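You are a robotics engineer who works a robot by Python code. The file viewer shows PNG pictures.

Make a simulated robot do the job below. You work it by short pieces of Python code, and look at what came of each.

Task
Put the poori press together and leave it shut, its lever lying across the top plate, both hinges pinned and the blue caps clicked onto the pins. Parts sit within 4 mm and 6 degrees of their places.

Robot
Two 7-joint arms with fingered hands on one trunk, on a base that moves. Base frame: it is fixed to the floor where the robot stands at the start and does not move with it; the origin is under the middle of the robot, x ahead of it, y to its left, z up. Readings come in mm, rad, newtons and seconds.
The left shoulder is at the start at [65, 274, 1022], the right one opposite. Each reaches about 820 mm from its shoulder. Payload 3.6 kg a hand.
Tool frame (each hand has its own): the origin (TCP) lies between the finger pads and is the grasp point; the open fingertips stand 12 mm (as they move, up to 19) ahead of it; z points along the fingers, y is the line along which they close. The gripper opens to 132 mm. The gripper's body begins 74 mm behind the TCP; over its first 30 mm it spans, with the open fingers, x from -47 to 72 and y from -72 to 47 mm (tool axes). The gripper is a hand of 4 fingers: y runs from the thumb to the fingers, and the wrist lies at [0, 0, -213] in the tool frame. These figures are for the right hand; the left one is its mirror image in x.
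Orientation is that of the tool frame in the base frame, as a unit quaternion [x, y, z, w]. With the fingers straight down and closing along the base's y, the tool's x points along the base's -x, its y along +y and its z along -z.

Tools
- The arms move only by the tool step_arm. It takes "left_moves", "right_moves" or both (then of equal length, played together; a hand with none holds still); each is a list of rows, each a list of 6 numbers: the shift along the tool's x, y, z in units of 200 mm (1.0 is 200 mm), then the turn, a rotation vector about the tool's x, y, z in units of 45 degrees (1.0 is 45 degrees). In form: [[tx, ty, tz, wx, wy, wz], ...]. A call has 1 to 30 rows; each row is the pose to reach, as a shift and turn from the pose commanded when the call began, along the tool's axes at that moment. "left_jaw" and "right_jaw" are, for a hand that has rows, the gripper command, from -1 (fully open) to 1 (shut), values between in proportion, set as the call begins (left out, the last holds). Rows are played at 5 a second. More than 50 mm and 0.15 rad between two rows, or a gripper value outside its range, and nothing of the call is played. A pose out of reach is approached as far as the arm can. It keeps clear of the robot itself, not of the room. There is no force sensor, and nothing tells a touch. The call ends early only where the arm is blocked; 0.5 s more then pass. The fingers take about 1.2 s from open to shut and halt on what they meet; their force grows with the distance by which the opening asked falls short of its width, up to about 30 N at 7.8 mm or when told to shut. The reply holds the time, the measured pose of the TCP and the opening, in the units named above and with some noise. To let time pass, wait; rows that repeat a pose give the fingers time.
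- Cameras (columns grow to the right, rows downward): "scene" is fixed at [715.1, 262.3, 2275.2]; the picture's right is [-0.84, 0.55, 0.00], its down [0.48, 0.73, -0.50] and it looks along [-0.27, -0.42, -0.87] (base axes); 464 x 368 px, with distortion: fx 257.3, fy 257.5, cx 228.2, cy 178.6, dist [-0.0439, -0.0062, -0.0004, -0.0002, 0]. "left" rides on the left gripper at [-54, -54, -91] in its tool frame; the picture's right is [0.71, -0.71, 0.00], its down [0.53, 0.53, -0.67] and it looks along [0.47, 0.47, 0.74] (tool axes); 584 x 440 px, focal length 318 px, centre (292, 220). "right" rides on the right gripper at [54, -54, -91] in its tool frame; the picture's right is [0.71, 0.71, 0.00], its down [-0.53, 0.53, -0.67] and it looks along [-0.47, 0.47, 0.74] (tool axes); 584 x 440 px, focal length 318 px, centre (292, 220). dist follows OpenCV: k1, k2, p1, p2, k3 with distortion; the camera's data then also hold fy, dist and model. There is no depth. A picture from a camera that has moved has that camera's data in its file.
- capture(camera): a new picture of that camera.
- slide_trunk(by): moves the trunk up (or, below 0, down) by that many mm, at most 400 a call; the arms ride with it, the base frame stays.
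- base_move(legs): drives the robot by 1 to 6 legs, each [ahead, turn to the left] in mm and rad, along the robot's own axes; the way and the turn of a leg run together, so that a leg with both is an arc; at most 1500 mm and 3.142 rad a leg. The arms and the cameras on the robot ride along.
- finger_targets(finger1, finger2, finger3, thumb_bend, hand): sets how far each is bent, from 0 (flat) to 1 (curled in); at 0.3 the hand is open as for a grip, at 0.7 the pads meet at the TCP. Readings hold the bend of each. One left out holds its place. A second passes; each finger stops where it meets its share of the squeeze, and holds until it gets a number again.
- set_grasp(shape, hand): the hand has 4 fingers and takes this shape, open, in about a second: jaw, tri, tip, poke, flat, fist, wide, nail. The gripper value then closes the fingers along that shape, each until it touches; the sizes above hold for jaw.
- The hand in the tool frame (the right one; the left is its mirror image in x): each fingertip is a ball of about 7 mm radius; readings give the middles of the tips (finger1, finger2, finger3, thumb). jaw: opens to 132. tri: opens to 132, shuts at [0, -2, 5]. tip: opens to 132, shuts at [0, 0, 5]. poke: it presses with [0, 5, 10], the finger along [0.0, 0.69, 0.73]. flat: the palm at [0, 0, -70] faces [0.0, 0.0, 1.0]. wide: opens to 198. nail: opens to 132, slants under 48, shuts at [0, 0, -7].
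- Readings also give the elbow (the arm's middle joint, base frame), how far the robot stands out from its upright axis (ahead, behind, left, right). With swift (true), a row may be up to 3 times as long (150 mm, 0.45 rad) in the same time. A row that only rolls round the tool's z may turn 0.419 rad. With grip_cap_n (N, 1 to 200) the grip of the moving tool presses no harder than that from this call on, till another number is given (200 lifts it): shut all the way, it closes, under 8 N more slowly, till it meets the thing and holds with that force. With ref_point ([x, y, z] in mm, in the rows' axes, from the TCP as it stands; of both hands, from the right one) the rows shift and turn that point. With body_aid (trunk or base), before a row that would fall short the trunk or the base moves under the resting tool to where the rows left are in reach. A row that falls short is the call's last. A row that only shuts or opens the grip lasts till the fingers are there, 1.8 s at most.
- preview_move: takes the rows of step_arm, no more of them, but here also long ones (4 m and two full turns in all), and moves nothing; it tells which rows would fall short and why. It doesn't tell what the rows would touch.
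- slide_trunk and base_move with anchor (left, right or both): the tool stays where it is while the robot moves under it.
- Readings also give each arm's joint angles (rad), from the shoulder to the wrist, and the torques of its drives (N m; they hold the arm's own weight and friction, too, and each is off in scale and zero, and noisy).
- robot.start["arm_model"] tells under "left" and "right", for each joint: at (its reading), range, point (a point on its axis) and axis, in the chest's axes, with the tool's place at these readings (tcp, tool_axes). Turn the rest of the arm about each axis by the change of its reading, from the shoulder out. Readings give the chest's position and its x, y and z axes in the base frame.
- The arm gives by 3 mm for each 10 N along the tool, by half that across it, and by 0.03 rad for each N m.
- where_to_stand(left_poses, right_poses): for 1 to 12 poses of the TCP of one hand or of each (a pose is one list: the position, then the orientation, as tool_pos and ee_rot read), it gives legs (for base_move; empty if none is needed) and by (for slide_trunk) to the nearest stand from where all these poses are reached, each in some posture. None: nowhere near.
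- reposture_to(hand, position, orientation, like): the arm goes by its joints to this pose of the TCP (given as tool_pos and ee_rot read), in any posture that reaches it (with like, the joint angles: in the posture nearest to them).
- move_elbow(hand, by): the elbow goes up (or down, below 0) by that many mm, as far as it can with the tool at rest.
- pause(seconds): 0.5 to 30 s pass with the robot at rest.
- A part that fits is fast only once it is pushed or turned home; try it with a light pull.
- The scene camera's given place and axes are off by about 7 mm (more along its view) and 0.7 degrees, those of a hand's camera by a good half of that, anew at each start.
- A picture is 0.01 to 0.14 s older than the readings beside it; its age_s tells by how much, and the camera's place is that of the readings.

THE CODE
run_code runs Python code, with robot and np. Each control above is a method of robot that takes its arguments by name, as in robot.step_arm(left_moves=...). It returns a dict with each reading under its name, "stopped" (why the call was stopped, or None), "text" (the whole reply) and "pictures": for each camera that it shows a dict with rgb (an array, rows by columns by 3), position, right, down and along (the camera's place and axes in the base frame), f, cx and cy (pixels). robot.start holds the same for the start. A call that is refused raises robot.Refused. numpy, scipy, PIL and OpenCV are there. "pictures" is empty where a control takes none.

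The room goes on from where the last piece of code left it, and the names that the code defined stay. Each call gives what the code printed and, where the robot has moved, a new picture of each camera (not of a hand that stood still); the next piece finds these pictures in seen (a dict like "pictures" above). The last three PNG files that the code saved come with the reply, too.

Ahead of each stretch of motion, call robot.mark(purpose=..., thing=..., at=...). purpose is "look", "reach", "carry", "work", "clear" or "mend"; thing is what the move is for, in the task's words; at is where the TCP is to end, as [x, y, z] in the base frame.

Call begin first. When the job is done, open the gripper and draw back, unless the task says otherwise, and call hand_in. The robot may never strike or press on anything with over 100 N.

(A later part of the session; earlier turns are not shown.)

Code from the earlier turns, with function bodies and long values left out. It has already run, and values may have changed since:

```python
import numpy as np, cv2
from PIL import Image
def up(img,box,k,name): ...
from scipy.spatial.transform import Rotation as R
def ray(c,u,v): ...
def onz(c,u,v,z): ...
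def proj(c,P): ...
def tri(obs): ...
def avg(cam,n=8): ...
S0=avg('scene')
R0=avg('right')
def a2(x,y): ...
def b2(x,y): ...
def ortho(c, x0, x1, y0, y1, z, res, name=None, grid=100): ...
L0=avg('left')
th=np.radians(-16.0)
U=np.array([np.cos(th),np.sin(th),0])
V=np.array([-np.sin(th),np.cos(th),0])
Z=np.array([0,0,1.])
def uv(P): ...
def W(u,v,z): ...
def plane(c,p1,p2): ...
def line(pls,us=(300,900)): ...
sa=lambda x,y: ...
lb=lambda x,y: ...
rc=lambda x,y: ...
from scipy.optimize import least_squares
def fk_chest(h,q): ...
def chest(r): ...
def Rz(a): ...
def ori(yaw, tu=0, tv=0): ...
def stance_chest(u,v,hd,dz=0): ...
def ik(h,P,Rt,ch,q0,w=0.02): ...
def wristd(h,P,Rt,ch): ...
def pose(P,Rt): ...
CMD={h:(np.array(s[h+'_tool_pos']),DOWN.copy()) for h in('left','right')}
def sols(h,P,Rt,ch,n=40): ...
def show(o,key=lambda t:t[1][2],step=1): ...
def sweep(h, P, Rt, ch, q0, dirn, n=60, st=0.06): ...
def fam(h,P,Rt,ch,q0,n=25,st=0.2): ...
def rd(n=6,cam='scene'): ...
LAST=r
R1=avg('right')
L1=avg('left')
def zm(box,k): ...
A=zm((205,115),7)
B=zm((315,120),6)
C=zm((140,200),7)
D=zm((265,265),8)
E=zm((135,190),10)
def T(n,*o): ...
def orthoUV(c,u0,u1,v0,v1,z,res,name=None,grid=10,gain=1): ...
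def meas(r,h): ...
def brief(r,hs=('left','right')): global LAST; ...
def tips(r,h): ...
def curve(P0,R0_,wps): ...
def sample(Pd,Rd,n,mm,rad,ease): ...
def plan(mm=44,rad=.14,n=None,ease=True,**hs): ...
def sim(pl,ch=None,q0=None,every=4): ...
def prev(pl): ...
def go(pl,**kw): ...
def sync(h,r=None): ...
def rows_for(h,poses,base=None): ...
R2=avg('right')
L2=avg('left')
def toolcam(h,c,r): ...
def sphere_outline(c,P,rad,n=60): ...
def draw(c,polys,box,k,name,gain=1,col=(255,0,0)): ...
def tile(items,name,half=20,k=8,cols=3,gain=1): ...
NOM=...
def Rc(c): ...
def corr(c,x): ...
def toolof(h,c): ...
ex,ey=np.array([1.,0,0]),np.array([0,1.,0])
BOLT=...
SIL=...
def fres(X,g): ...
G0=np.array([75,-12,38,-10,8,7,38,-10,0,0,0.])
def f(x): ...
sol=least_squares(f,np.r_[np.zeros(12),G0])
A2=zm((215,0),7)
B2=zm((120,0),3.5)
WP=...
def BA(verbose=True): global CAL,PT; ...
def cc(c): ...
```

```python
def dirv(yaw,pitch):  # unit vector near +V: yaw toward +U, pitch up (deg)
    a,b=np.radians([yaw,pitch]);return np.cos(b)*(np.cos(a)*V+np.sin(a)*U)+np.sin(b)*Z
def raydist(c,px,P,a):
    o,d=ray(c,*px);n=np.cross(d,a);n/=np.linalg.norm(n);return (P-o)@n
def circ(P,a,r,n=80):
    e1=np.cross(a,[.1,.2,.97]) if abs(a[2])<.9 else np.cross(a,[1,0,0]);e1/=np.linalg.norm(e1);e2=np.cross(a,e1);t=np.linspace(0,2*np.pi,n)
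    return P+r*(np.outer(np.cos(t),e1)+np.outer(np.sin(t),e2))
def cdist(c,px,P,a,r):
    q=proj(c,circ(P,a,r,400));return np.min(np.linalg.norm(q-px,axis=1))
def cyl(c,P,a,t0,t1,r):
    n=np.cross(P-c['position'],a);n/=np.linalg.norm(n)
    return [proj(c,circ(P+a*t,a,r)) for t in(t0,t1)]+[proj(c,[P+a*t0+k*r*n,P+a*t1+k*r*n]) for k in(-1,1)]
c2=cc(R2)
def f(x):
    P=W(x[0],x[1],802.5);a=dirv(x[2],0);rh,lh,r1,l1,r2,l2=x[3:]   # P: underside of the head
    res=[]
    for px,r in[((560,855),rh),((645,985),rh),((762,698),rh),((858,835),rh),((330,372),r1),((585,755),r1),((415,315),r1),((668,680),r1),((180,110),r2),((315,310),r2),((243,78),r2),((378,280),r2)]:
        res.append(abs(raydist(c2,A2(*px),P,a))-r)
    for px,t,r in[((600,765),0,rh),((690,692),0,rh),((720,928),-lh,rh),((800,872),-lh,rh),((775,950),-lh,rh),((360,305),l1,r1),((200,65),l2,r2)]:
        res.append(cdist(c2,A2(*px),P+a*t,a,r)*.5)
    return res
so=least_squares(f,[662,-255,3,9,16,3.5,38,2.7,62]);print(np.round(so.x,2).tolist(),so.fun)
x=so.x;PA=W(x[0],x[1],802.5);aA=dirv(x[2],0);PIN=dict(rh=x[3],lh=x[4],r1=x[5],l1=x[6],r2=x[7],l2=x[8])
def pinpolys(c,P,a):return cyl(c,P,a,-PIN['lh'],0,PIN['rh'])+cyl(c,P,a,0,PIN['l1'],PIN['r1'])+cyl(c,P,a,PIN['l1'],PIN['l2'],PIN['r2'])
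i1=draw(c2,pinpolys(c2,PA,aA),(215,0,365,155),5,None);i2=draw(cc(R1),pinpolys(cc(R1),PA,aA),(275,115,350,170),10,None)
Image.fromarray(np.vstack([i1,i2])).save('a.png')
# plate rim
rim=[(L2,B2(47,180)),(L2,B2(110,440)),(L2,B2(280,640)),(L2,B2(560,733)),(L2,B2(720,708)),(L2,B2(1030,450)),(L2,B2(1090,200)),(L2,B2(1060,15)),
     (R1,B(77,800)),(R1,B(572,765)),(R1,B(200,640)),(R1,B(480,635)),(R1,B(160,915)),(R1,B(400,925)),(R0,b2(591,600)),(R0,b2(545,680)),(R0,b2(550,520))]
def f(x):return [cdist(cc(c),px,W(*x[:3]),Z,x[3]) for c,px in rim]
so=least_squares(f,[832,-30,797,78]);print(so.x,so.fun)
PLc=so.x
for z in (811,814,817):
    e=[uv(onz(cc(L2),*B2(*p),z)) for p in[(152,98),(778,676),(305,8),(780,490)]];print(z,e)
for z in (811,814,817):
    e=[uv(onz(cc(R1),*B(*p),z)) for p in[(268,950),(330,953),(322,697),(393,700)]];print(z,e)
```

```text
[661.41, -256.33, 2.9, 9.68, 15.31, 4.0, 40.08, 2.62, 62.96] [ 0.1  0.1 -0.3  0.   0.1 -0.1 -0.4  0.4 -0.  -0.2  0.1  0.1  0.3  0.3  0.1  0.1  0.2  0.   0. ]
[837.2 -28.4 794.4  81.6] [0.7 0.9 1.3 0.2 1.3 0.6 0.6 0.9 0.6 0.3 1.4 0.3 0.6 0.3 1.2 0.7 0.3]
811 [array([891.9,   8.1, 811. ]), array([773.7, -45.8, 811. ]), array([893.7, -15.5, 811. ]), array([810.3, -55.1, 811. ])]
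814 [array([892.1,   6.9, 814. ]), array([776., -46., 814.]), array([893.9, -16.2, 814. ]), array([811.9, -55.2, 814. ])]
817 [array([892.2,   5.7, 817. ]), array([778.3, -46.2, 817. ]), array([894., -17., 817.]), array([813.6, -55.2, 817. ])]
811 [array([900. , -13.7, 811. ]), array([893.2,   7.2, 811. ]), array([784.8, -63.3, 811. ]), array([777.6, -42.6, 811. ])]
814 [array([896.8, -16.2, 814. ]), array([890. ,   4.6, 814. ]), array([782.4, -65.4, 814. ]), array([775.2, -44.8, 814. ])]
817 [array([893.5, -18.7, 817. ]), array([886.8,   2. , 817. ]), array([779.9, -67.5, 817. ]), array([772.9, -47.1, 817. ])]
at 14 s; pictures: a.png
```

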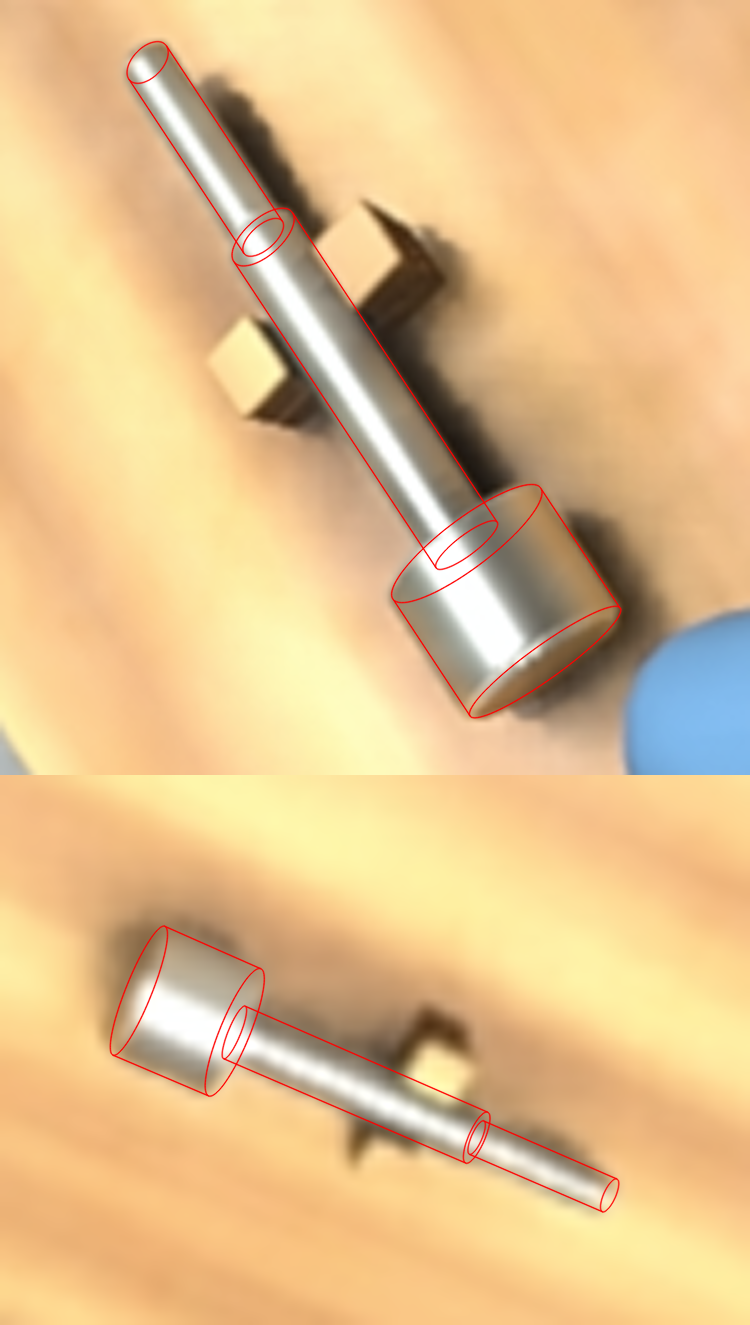

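```python
PC=W(837.8,-29.7,0);ks=-(np.cos(np.radians(25))*U+np.sin(np.radians(25))*V);kn=np.cross(Z,ks)
i1=draw(cc(R1),[],(355,200,400,245),14,None);i2=draw(cc(R0),[],(150,135,195,180),14,None)
Image.fromarray(np.hstack([i1,i2])).save('a.png')
def planes(c,px):
    o,d=ray(cc(c),*px);return (o-PC)@ks,o[2],d@ks/d[2]
for nm,c,px in [('L2 far sil',L2,B2(940,778)),('L2 crease',L2,B2(890,748)),('L2 rib start',L2,B2(800,663)),('R1 bottom',R1,B(378,545)),('R1 top',R1,B(378,596)),('R0 near',R0,b2(530,442)),('R0 far',R0,b2(508,478))]:
    s0,z0,k=planes(c,px);print(nm,[(z,round(s0+k*(z-z0),1)) for z in(793,803,813)])
```

```text
L2 far sil [(793, np.float64(124.1)), (803, np.float64(114.9)), (813, np.float64(105.6))]
L2 crease [(793, np.float64(109.1)), (803, np.float64(100.7)), (813, np.float64(92.2))]
L2 rib start [(793, np.float64(77.4)), (803, np.float64(70.7)), (813, np.float64(64.1))]
R1 bottom [(793, np.float64(107.3)), (803, np.float64(116.1)), (813, np.float64(124.8))]
R1 top [(793, np.float64(86.8)), (803, np.float64(96.0)), (813, np.float64(105.3))]
R0 near [(793, np.float64(112.7)), (803, np.float64(119.8)), (813, np.float64(126.8))]
R0 far [(793, np.float64(86.2)), (803, np.float64(93.8)), (813, np.float64(101.4))]
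at 14 s; pictures: a.png
```

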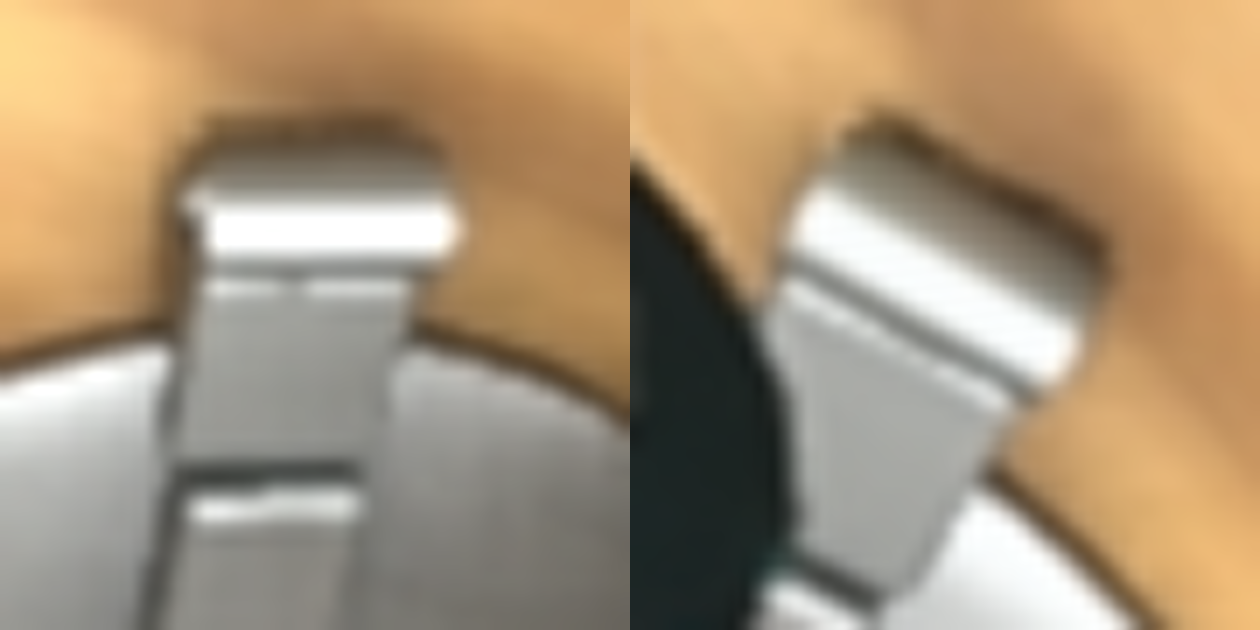

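```python
def err(h,c):
    P,Rt=toolof(h,c);e=P-CMD[h][0];print(h,'cam-derived',uv(P),'err',uv(e),'rot',np.round(uv(R.from_matrix(Rt@CMD[h][1].T).as_rotvec(degrees=True)),2).tolist());return e
eL=err('left',L2);eR=err('right',R2)
GL=PC+ks*5+Z*813
RP=ori(177.1,0,0);RP=RP@R.from_euler('x',35,degrees=True).as_matrix();print(uv(RP.T))
GR=PA-aA*8.3+Z*0.6-RP[:,2]*5
pl=plan(n=5,left=[(GL+Z*20-eL,ori(25))],right=[(GR-RP[:,2]*22-eR,RP)]);sim(pl);r=prev(pl)
if r['text'].startswith('every row') and uv(RP[:,2])[1]>0.5:
    r=go(pl);tips(r,'left');tips(r,'right')
```

```text
left cam-derived [825.6 -31.1 885.2] err [-0.4 -1.1  0.2] rot [0.12, -0.04, -0.08]
right cam-derived [ 651.4 -298.9  858.9] err [-2.6 -0.7  0.6] rot [0.26, 0.22, -0.29]
[[ 1.  -0.1  0. ]
 [-0.  -0.8 -0.6]
 [ 0.   0.6 -0.8]]
left 3 [ 1.78  0.48 -1.49  0.82 -1.33  1.53 -0.06] el [ 670.6  209.  1057.5] e 0.0 m 0.48
left 4 [ 1.78  0.47 -1.49  0.81 -1.34  1.52 -0.06] el [ 670.8  208.4 1054.4] e 0.0 m 0.49
right 3 [ 1.37  0.86 -1.02  1.2  -1.12  1.5  -1.32] el [ 369.2 -433.7  983.6] e 0.0 m 0.51
right 4 [ 1.36  0.86 -1.02  1.2  -1.13  1.48 -1.31] el [ 369.6 -433.1  981.7] e 0.0 m 0.52
preview: every row is in reach
left fingertips at the last pose, as now bent (base frame): [[882.0, -245.0, 839.0], [786.0, -229.0, 828.0], [699.0, -273.0, 841.0], [795.0, -289.0, 828.0]]
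right fingertips at the last pose, as now bent (base frame): [[588.0, -458.0, 821.0], [556.0, -459.0, 867.0], [532.0, -438.0, 821.0], [582.0, -384.0, 881.0]]
left uv [831.7 -31.7 834.9] w 46.0 q [ 1.79  0.48 -1.48  0.83 -1.33  1.53 -0.05] elbow [ 672.   210.2 1055.6] tq [17.07, 4.16, 4.56, -1.01, -0.13, -0.23, -0.32]
right uv [ 660.5 -279.4  825.8] w 80.1 q [ 1.38  0.88 -1.06  1.22 -1.09  1.47 -1.31] elbow [ 368.8 -435.2  985.6] tq [13.74, 6.35, 6.14, 0.13, 0.13, 0.04, -0.11]
left err uv [-1.9 -1.   2.1] rot [0.11, 0.04, -0.05]
right err uv [-2.3  0.1  1.2] rot [0.29, 0.01, -0.17]
left [0.09, 0.56, 0.08, 0.56] [[-92.6, 0.5, -6.0], [0.6, 29.4, 4.3], [93.0, 0.0, -7.0], [0.0, -29.5, 5.0]]
right [0.56, 1.0, 0.56, 0.31] [[30.6, -0.3, 5.2], [-0.4, -17.5, -39.2], [-30.5, -0.2, 5.5], [-0.6, -90.3, -5.2]]
at 15 s; pictures: scene, right, left
```

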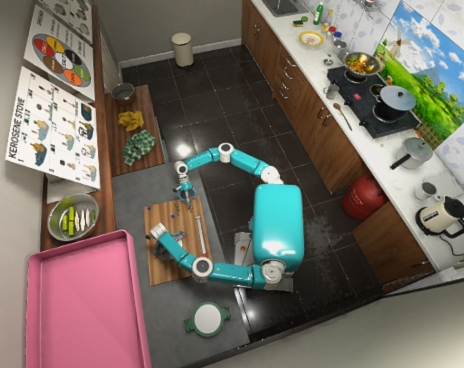

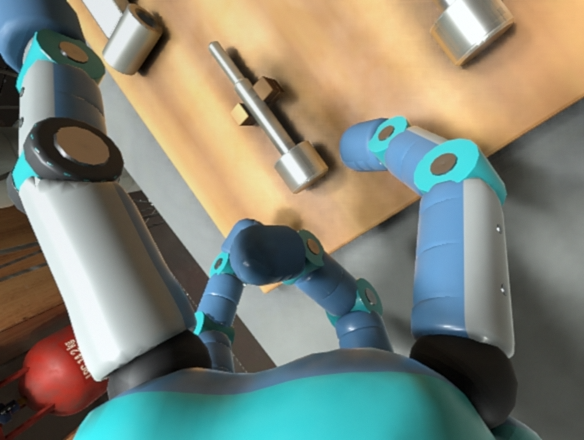

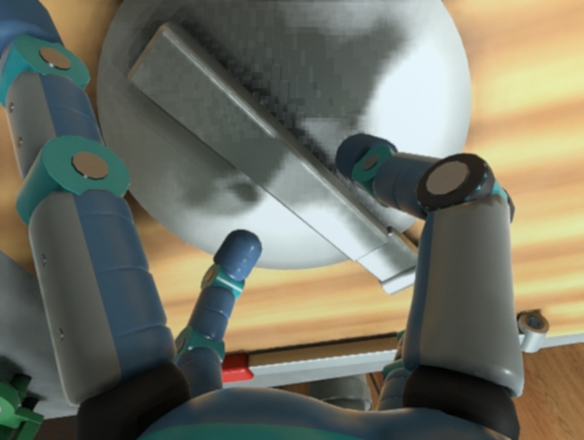

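```python
def shot(cam,n=6):
    c=avg(cam,n);c['cam']=cam;return c
R3=shot('right');L3=shot('left');eL=err('left',L3);eR=err('right',R3)
draw(cc(R3),pinpolys(cc(R3),PA,aA),(195,30,345,200),6,'a.png')
def box(c,P,a,b,la,lb,z0,z1):
    cs=[P+a*i+b*j for i,j in[(la[0],-lb),(la[1],-lb),(la[1],lb),(la[0],lb),(la[0],-lb)]]
    return [proj(c,[p+Z*z for p in cs]) for z in(z0,z1)]
c=cc(L3)
draw(c,[proj(c,circ(PC+Z*798,Z,80,200))]+box(c,PC,ks,kn,(-65,65),11.4,798,812.5)+cyl(c,PC+ks*104+Z*802,kn,-15,15,10),(80,0,490,310),2.8,'b.png',1.2)
up(L3['rgb'],(110,5,300,150),6,'c.png')
```

```text
left cam-derived [831.7 -32.2 834.2] err [-2.  -1.5  1.4] rot [-0.05, 0.04, -0.14]
right cam-derived [ 660.2 -278.9  824.8] err [-2.6  0.5  0.2] rot [0.26, 0.06, -0.08]
at 15 s; pictures: a.png, b.png, c.png
```

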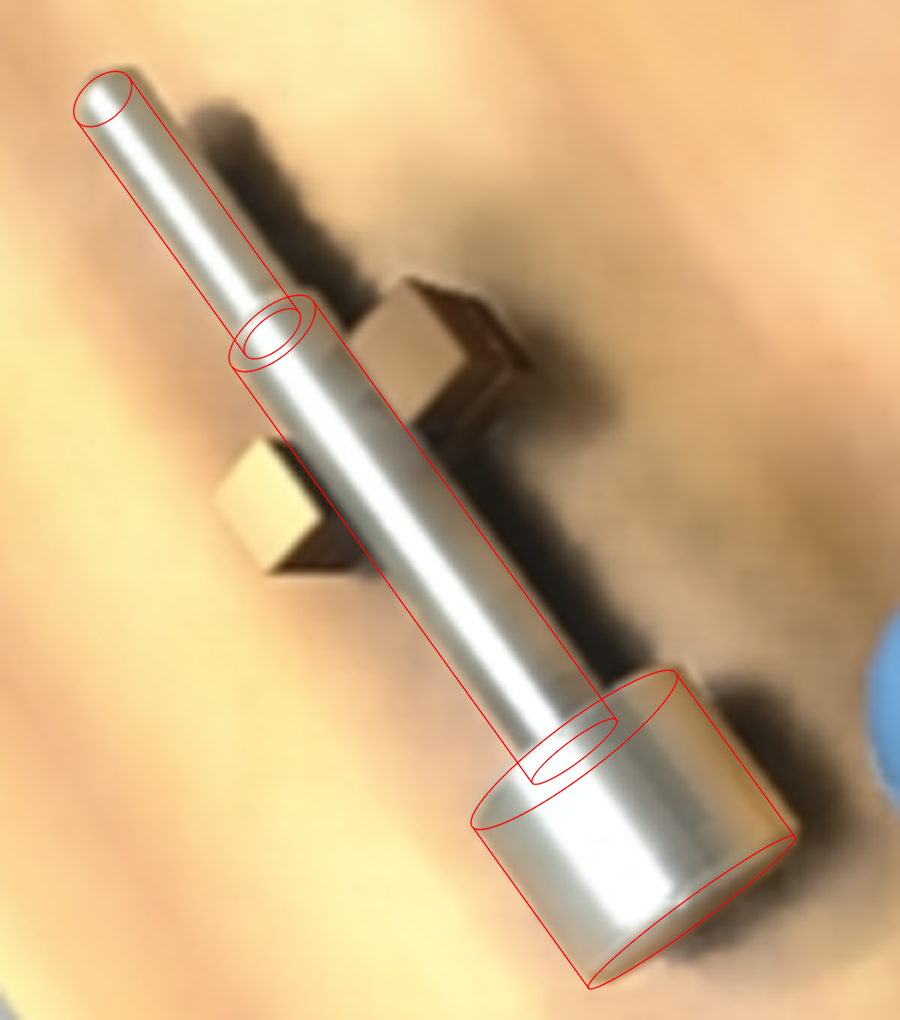

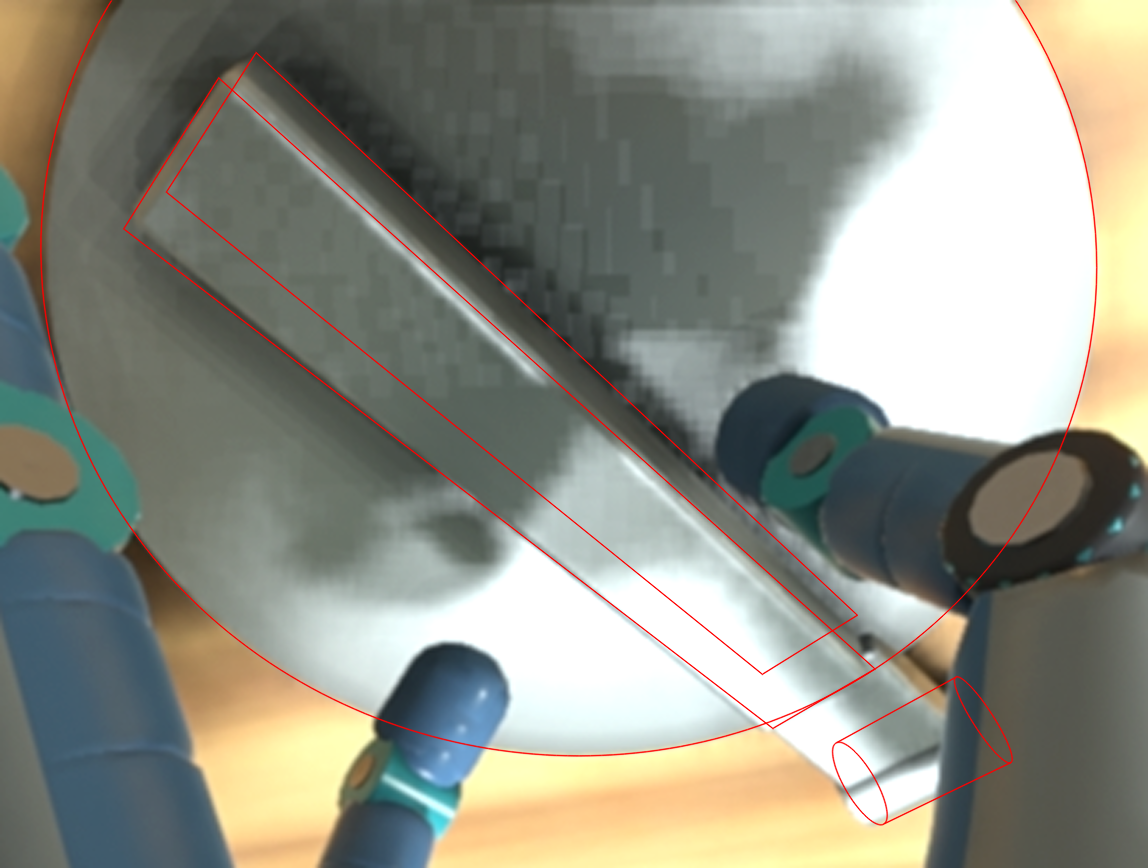

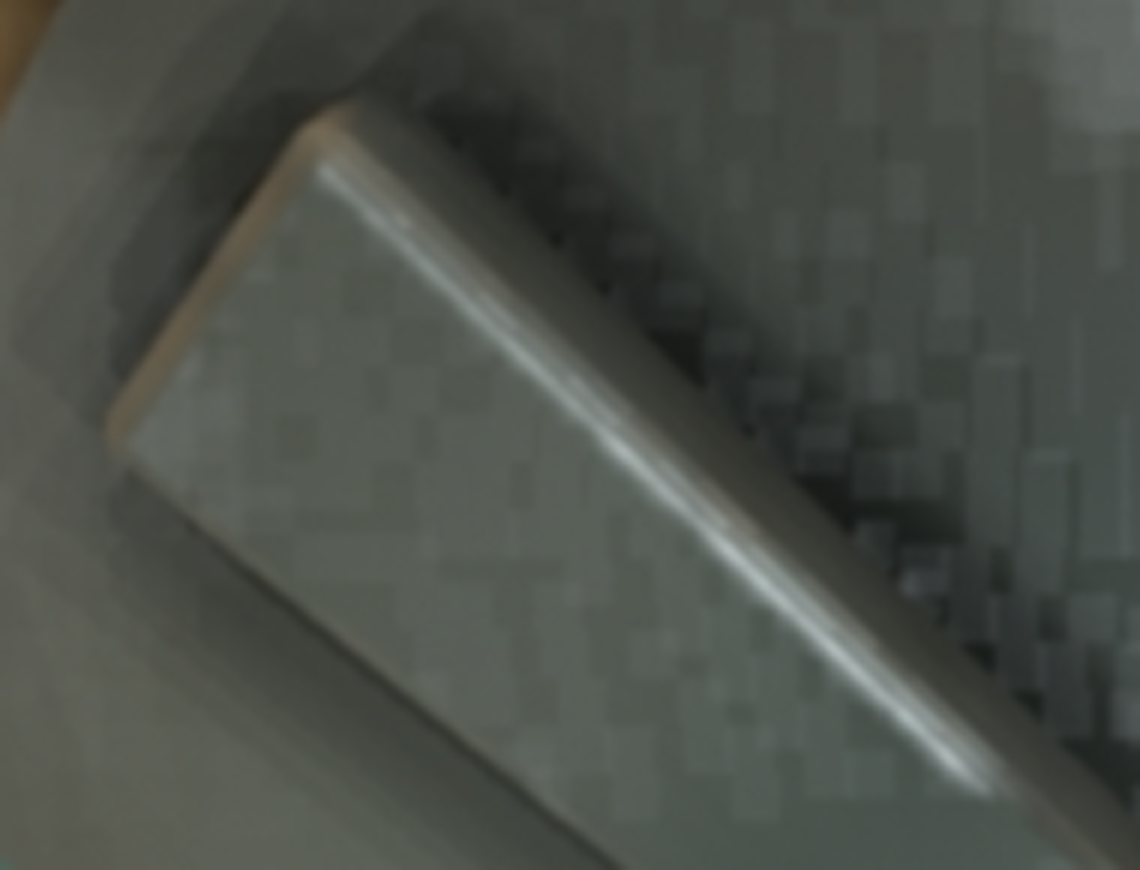

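```python
eL=W(-2,-1.2,1.6);eR=W(-2.5,.3,.6)
GL=PC+ks*5+Z*812.3
pl=plan(n=3,left=[(GL-eL,ori(25))],right=[(GR-eR,RP)])
r=go(pl)
R4=shot('right');L4=shot('left');err('left',L4);err('right',R4)
print(uv(GL),uv(GR))
draw(cc(R4),pinpolys(cc(R4),PA,aA),(170,40,400,270),4,'a.png');
```

```text
left uv [834.  -32.3 813.9] w 46.8 q [ 1.75  0.46 -1.49  0.8  -1.35  1.5  -0.07] elbow [ 666.7  204.6 1044.2] tq [15.64, 2.58, 3.59, -1.54, -0.17, -0.35, -0.33]
right uv [ 662.4 -267.6  808.3] w 80.1 q [ 1.36  0.86 -1.06  1.23 -1.11  1.43 -1.3 ] elbow [ 369.4 -431.4  974.8] tq [14.6, 5.36, 5.99, -0.07, 0.15, 0.14, -0.16]
left err uv [-1.3 -1.7  3.2] rot [0.28, 0.23, -0.05]
right err uv [-0.9  0.2  1.7] rot [0.29, 0.01, -0.17]
left cam-derived [834.7 -31.  813.9] err [-0.5 -0.3  3.2] rot [0.27, 0.1, -0.07]
right cam-derived [ 662.5 -268.7  807.7] err [-0.9 -0.9  1.1] rot [0.35, 0.11, -0.07]
[833.3 -31.8 812.3] [ 660.8 -267.5  807.2]
at 16 s; pictures: scene, right, left, a.png
```

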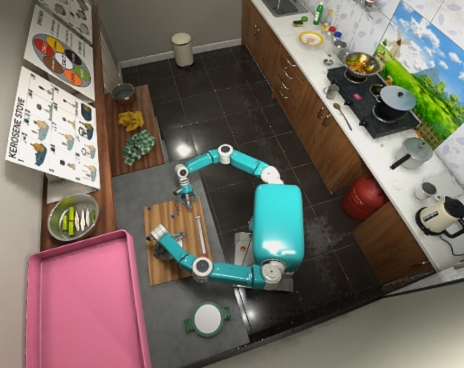

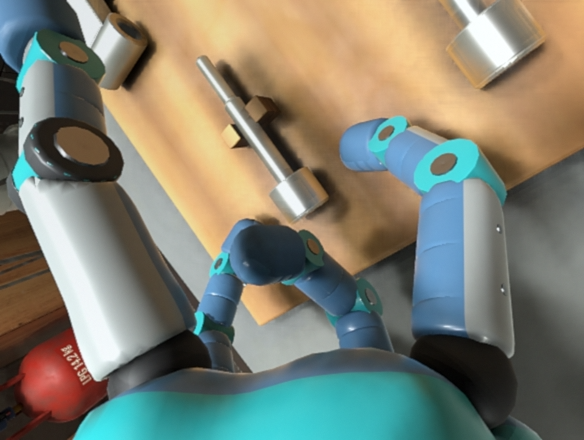

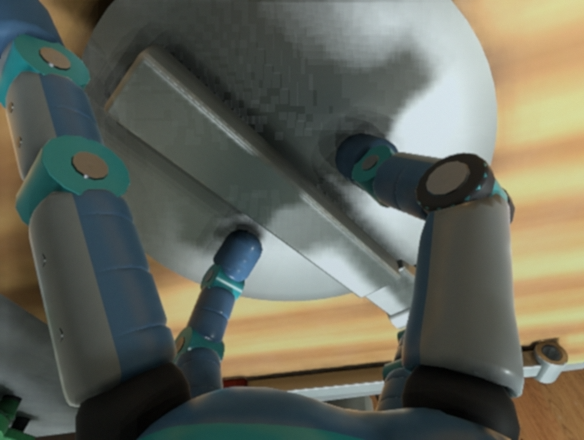

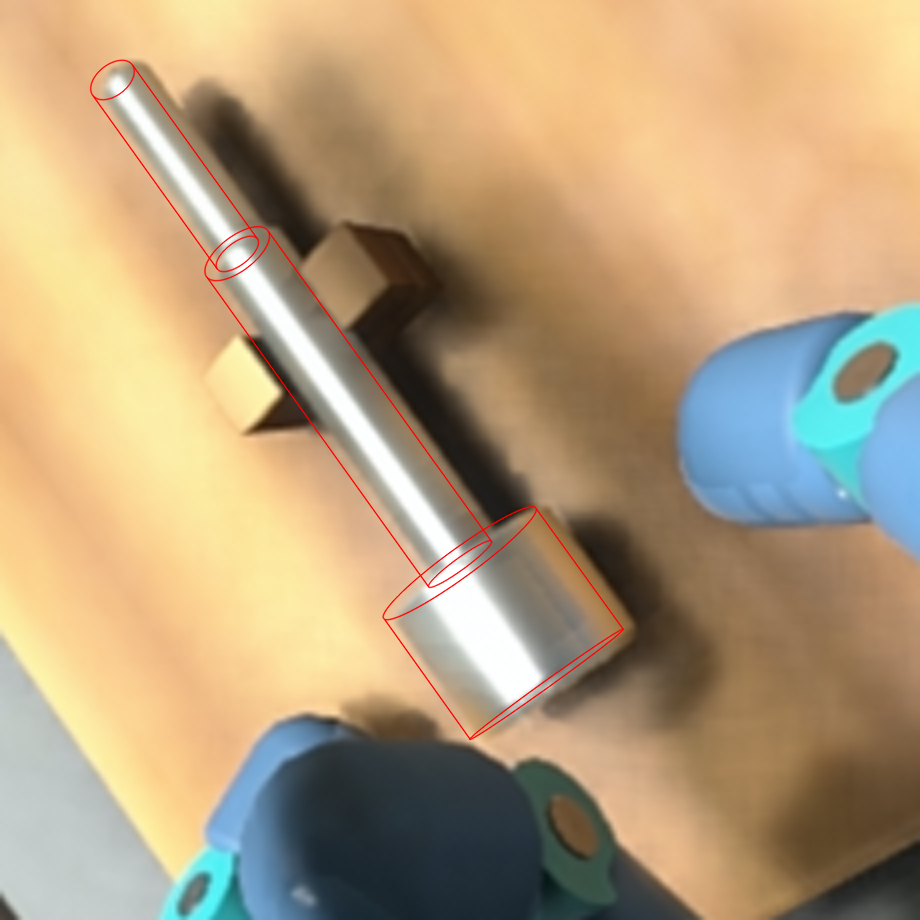

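```python
r=robot.finger_targets(finger1=0.72,finger3=0.72,hand='right');tips(r,'right');brief(r)
P,Rt=CMD['left']
r=go({'left':[(P+Z*0.6,Rt)]},left_jaw=1);tips(r,'left');tips(r,'right')
```

```text
right [0.64, 1.0, 0.64, 0.31] [[13.2, -0.3, 7.9], [-0.4, -17.5, -39.2], [-14.3, -0.4, 8.1], [-0.6, -90.3, -5.2]]
left uv [834.  -32.4 814.4] w 45.3 q [ 1.76  0.46 -1.49  0.8  -1.35  1.5  -0.07] elbow [ 669.6  206.9 1044.4] tq [14.98, 2.71, 3.43, -1.41, -0.13, -0.37, -0.35]
right uv [ 662.1 -268.4  809.3] w 76.5 q [ 1.36  0.86 -1.06  1.23 -1.11  1.43 -1.3 ] elbow [ 369.4 -431.4  974.8] tq [13.85, 5.86, 5.72, -0.09, 0.11, 0.14, -0.1]
left uv [834.3 -31.8 813.1] w 21.0 q [ 1.75  0.46 -1.49  0.81 -1.35  1.5  -0.07] elbow [ 670.   209.1 1045.8] tq [16.01, 3.12, 3.87, -1.14, -0.15, -0.19, -0.28]
left err uv [-1.  -1.2  1.8] rot [0.21, 0.08, -0.05]
left [0.09, 0.64, 0.09, 0.65] [[-92.8, -0.2, -5.6], [-0.2, 16.9, 4.1], [91.7, 0.0, -6.2], [0.1, -13.5, 5.8]]
right [0.64, 1.0, 0.64, 0.31] [[13.2, -0.3, 7.9], [-0.4, -17.5, -39.2], [-14.3, -0.4, 8.1], [-0.6, -90.3, -5.2]]
at 19 s; pictures: scene, right, left
```

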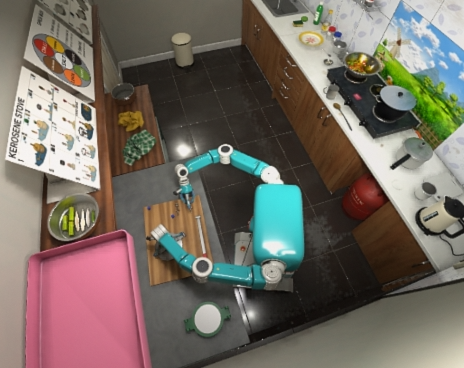

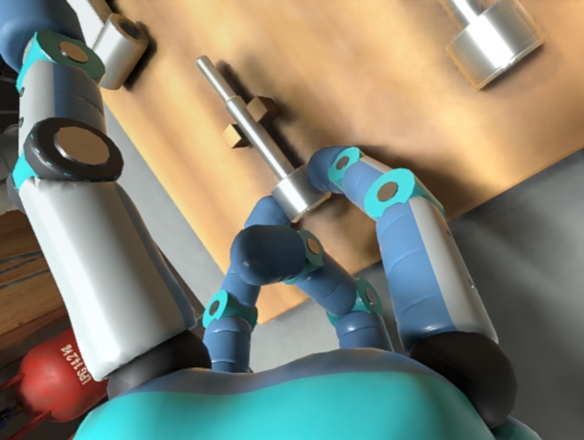

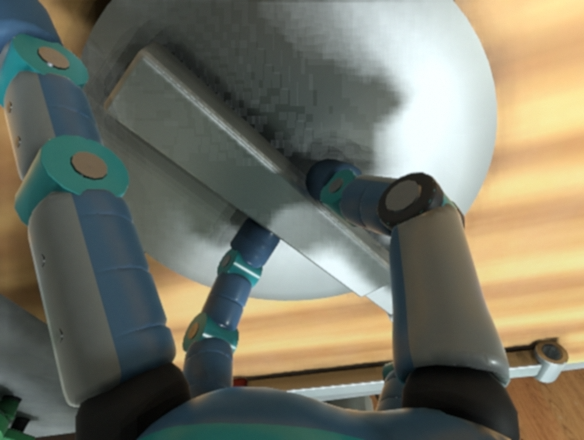

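```python
R5=shot('right');L5=shot('left')
robot.mark(purpose='carry',thing='top plate and first pin',at=list(W(710,400,835)))
pl=plan(n=3,left=[(CMD['left'][0]+Z*22,CMD['left'][1])],right=[(CMD['right'][0]+Z*26,CMD['right'][1])])
r=go(pl);tips(r,'left');tips(r,'right')
R6=shot('right');L6=shot('left')
def blend(a,b,box,k,name):
    g=lambda c:cv2.cvtColor(c['rgb'],cv2.COLOR_RGB2GRAY)
    up(np.dstack([g(a),g(b),g(b)]),box,k,name)
blend(R5,R6,(170,40,400,270),4,'a.png');blend(L5,L6,(60,0,520,340),2.4,'b.png')
```

```text
left uv [834.4 -30.  835.4] w 21.3 q [ 1.78  0.47 -1.48  0.81 -1.34  1.53 -0.06] elbow [ 669.7  208.4 1056.3] tq [20.23, 4.43, 5.64, -1.92, -0.04, -0.1, -0.33]
right uv [ 661.7 -267.2  832.1] w 76.5 q [ 1.4   0.87 -1.05  1.25 -1.09  1.46 -1.27] elbow [ 370.9 -432.4  991.9] tq [14.11, 5.94, 6.19, 0.27, 0.15, -0.02, -0.12]
left err uv [-0.9  0.6  2.1] rot [0.0, 0.0, -0.05]
right err uv [-1.7  0.6 -0.5] rot [0.28, 0.09, -0.03]
left [0.25, 0.65, 0.26, 0.65] [[-77.5, -0.1, 3.4], [-0.2, 16.9, 4.1], [76.7, 0.0, 2.2], [-0.3, -13.9, 4.2]]
right [0.64, 1.0, 0.64, 0.31] [[13.2, -0.3, 7.9], [-0.4, -17.5, -39.2], [-14.3, -0.4, 8.1], [-0.6, -90.3, -5.2]]
at 21 s; pictures: scene, right, left, a.png, b.png
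```

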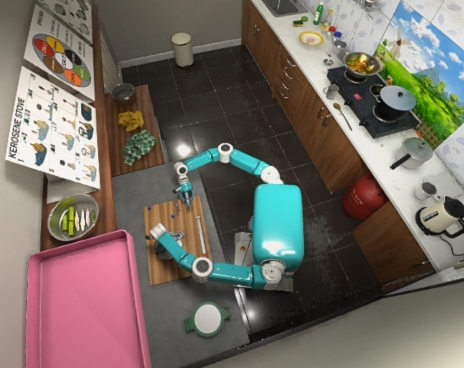

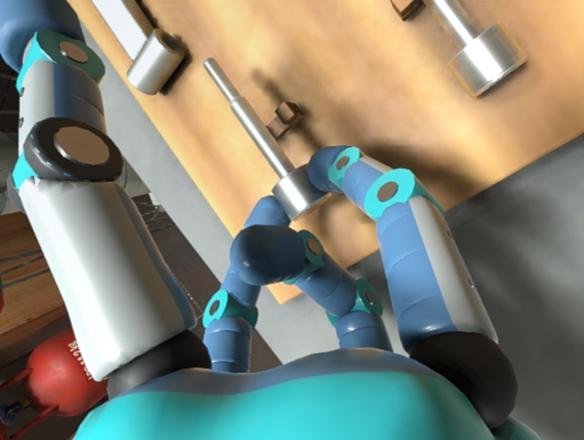

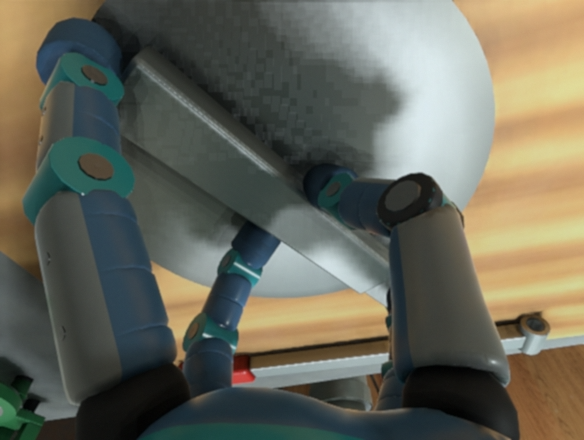

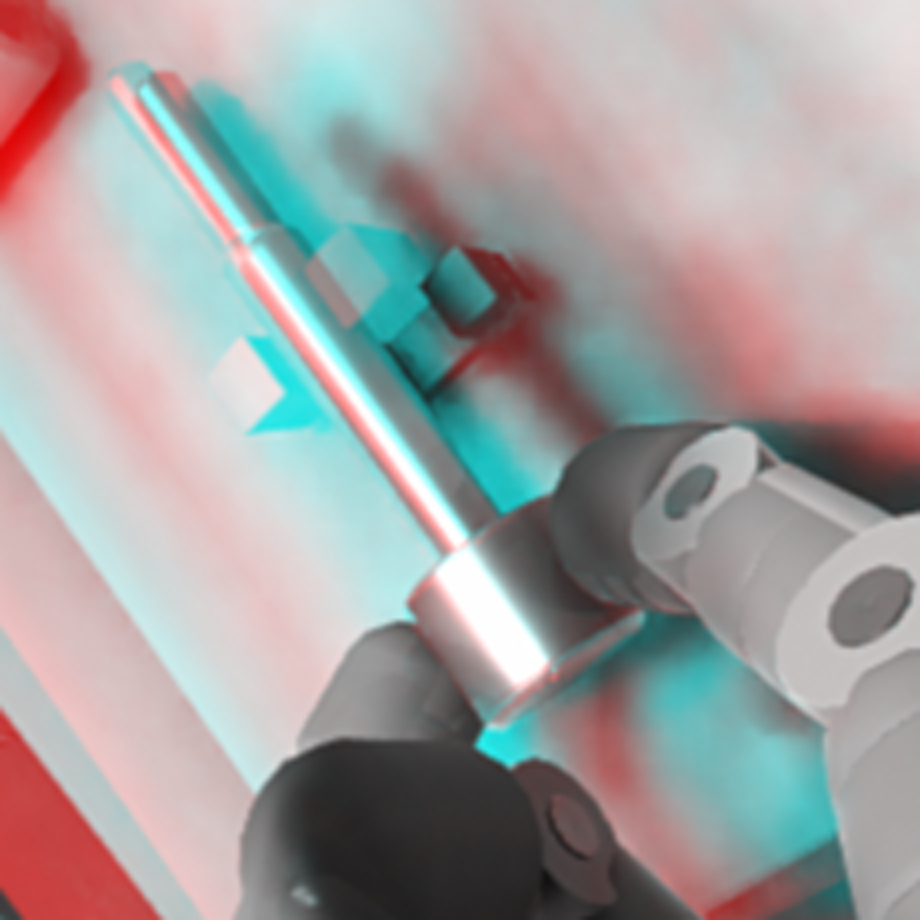

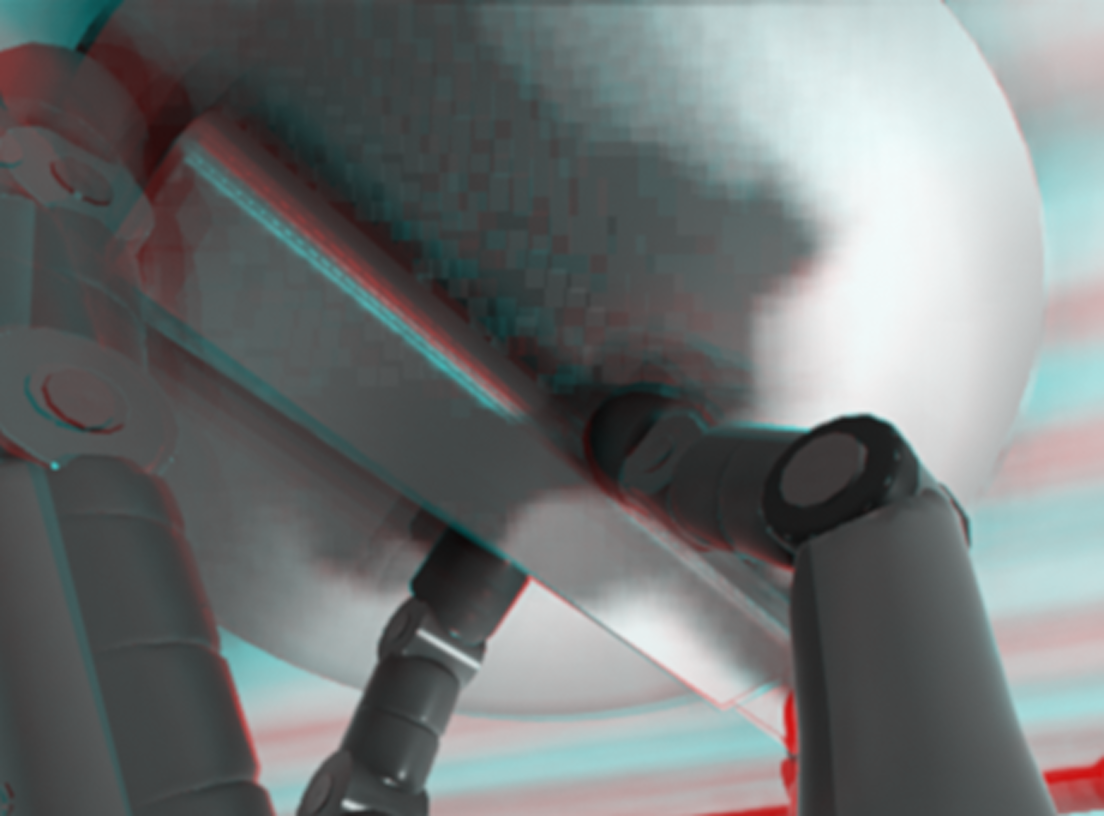

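```python
def RPin(yaw,roll=0,lean=35):
    return R.from_rotvec(np.radians(-roll)*V).as_matrix()@ori(yaw)@R.from_euler('x',lean,degrees=True).as_matrix()
pl=plan(rad=.125,left=[(W(828,-33,865),ori(40)),(W(794,-46,905),ori(133))],right=[(W(670,-268,890),RPin(133))])
sim(pl);r=prev(pl)
if r['text'].startswith('every row'):
    r=go(pl);tips(r,'left');tips(r,'right')
```

```text
left 3 [ 1.85  0.49 -1.49  0.83 -1.3   1.57  0.38] el [ 667.1  208.6 1076.5] e 0.0 m 0.43
left 7 [ 1.89  0.5  -1.51  0.87 -1.26  1.58  0.89] el [ 664.5  209.7 1090.2] e 0.0 m 0.42
left 11 [ 1.94  0.51 -1.57  0.9  -1.19  1.57  1.4 ] el [ 660.5  209.5 1104.5] e 0.0 m 0.44
left 15 [ 1.97  0.51 -1.61  0.93 -1.15  1.55  1.87] el [ 657.9  209.2 1112.2] e 0.0 m 0.46
left 16 [ 1.97  0.51 -1.61  0.94 -1.14  1.55  1.92] el [ 657.7  209.2 1112.9] e 0.0 m 0.46
right 3 [ 1.39  0.94 -1.05  1.35 -1.12  1.36 -1.08] el [ 355.5 -445.1  995.9] e 0.0 m 0.65
right 7 [ 1.4   1.01 -1.05  1.48 -1.16  1.24 -0.83] el [ 339.4 -456.3 1006.5] e 0.0 m 0.77
right 11 [ 1.42  1.07 -1.07  1.59 -1.23  1.14 -0.57] el [ 326.5 -463.8 1019.5] e 0.0 m 0.86
right 15 [ 1.46  1.11 -1.1   1.69 -1.33  1.08 -0.29] el [ 318.1 -467.6 1033.3] e 0.0 m 0.83
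right 16 [ 1.46  1.11 -1.1   1.7  -1.34  1.07 -0.26] el [ 317.5 -467.8 1034.8] e 0.0 m 0.82
preview: every row is in reach
left fingertips at the last pose, as now bent (base frame): [[713.0, -193.0, 903.0], [733.0, -270.0, 902.0], [783.0, -331.0, 903.0], [761.0, -256.0, 902.0]]
right fingertips at the last pose, as now bent (base frame): [[580.0, -452.0, 884.0], [562.0, -446.0, 932.0], [567.0, -427.0, 884.0], [633.0, -410.0, 946.0]]
left uv [792.7 -46.1 905.9] w 21.4 q [ 1.97  0.52 -1.6   0.95 -1.15  1.55  1.93] elbow [ 657.4  213.1 1113.2] tq [19.8, 4.83, 6.0, -3.42, -0.03, -0.06, -0.36]
right uv [ 669.4 -267.7  888.8] w 76.5 q [ 1.46  1.12 -1.09  1.7  -1.34  1.08 -0.25] elbow [ 315.6 -469.1 1036.9] tq [12.59, 4.96, 7.52, -1.08, -0.06, -0.2, -0.15]
left err uv [-1.3 -0.1  0.9] rot [0.11, -0.03, -0.34]
right err uv [-0.6  0.3 -1.2] rot [-0.06, 0.32, -0.13]
left [0.25, 0.65, 0.27, 0.65] [[-77.5, -0.1, 3.4], [-0.2, 16.9, 4.1], [75.7, 0.3, 2.7], [-0.3, -13.9, 4.2]]
right [0.64, 1.0, 0.64, 0.31] [[13.2, -0.3, 7.9], [-0.4, -17.5, -39.2], [-14.3, -0.4, 8.1], [-0.6, -90.3, -5.2]]
at 25 s; pictures: scene, right, left
```

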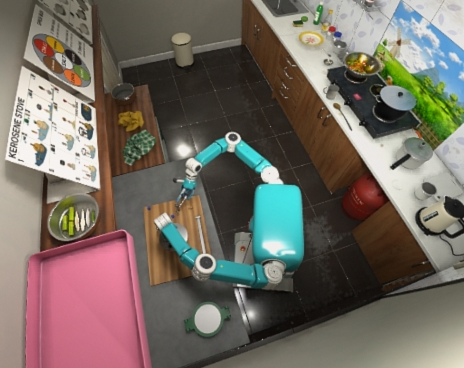

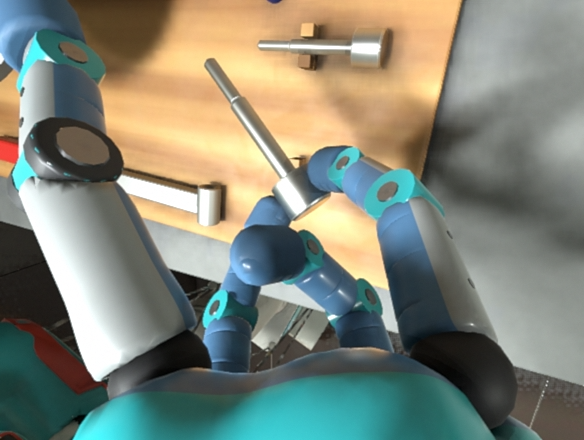

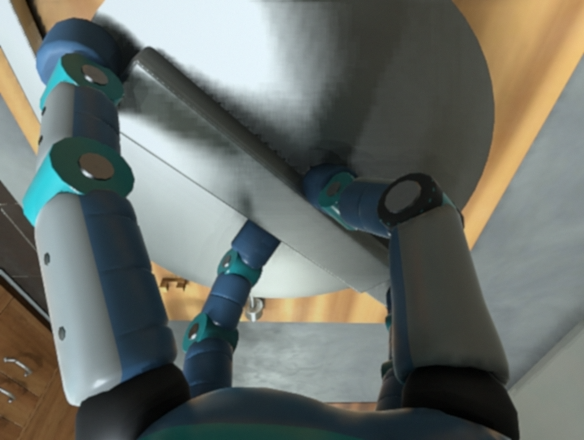

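```python
R7=shot('right');L7=shot('left')
def base(legs,**kw):
    old=LAST;r=robot.base_move(legs=legs,**kw)
    x0,y0,h0=old['robot x, y, heading'];x1,y1,h1=r['robot x, y, heading'];Rr=Rz(np.degrees(h1-h0))
    for h in CMD:
        P,Rt=CMD[h];CMD[h]=(Rr@(P-[x0,y0,0])+[x1,y1,0],Rr@Rt)
    brief(r);print('base uv',uv([x1,y1,0]),'heading',np.degrees(h1-th))
    for h in CMD:
        P,Rt=meas(r,h);print(h,'err uv',uv(P-CMD[h][0]),'rot',np.round(uv(R.from_matrix(Rt@CMD[h][1].T).as_rotvec(degrees=True)),2).tolist())
    return r
r=base([[0,0.83]])
```

```text
left uv [722.  386.6 905.2] w 21.3 q [ 1.97  0.52 -1.6   0.95 -1.15  1.55  1.93] elbow [ 439.1  458.4 1115. ] tq [19.14, 4.33, 5.92, -3.51, -0.01, -0.07, -0.36]
right uv [803.2 145.9 890.5] w 76.5 q [ 1.47  1.11 -1.09  1.7  -1.34  1.08 -0.25] elbow [ 714.6 -253.4 1034.5] tq [12.52, 4.73, 7.01, -1.2, -0.09, -0.33, -0.19]
base uv [236.7  49.3   0. ] heading 25.682986737710912
left err uv [-7.5  3.8  0.2] rot [0.21, 0.15, 0.38]
right err uv [-6.   4.6  0.5] rot [-0.28, 0.19, 0.33]
at 28 s; pictures: scene, right, left
```

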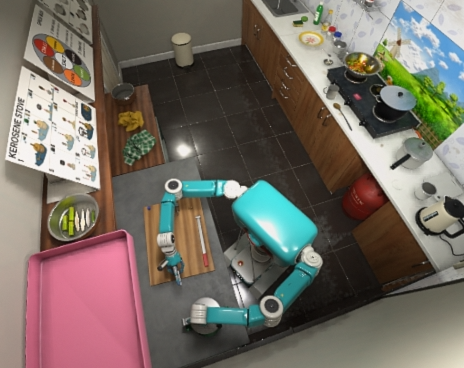

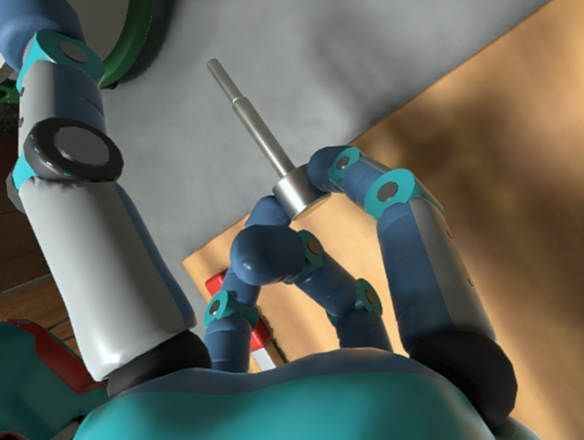

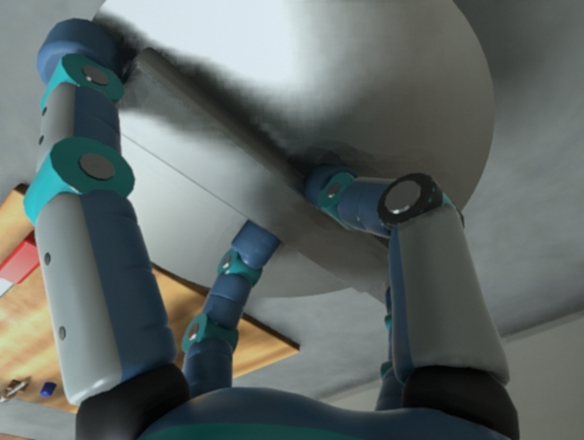

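```python
R8=shot('right');L8=shot('left')
def resync(h,c,e=np.zeros(3)):
    P1,R1_=toolof(h,c);P2,R2_=meas(LAST,h)
    CMD[h]=((P1+P2)/2-e,R.from_matrix([R1_,R2_]).mean(weights=[.75,.25]).as_matrix())
resync('left',L8,W(-.8,-.8,.8));resync('right',R8)
for h in CMD:print(uv(CMD[h][0]),uv(CMD[h][1].T).round(3).tolist())
print(proj(cc(R8),PT['bNL']),proj(cc(L8),PT['bNL']),proj(cc(L8),PT['cap1']))
robot.mark(purpose='carry',thing='first pin',at=list(W(815,350,830)))
pl=plan(right=[(W(815,280,885),RPin(180))]);r=prev(pl)
if r['text'].startswith('every row'):r=go(pl)
R9=shot('right');err('right',R9)
up(R9['rgb'],(130,0,380,200),4.5,'a.png')
```

```text
[722.8 387.3 903.8] [[1.0, 0.016, -0.003], [0.016, -1.0, -0.004], [-0.003, 0.003, -1.0]]
[802.3 146.6 890.4] [[1.0, 0.013, -0.003], [0.009, -0.821, -0.571], [-0.01, 0.571, -0.821]]
[[183.1 261.7]] [[  9.6 190.9]] [[ 41.8 395.6]]
preview: every row is in reach
right fingertips at the last pose, as now bent (base frame): [[876.0, 45.0, 879.0], [858.0, 36.0, 927.0], [849.0, 52.0, 879.0], [880.0, 112.0, 941.0]]
right uv [816.6 278.6 886.7] w 76.5 q [ 1.61  0.69 -1.15  1.25 -1.42  1.1  -0.26] elbow [ 722.8 -115.1 1030.9] tq [14.77, 5.62, 6.67, 0.04, -0.2, -0.43, -0.06]
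right err uv [ 1.6 -1.4  1.7] rot [-0.0, 0.07, 0.12]
right cam-derived [815.1 279.7 887.3] err [ 0.1 -0.3  2.3] rot [-0.07, -0.11, 0.09]
at 29 s; pictures: scene, right, a.png
```

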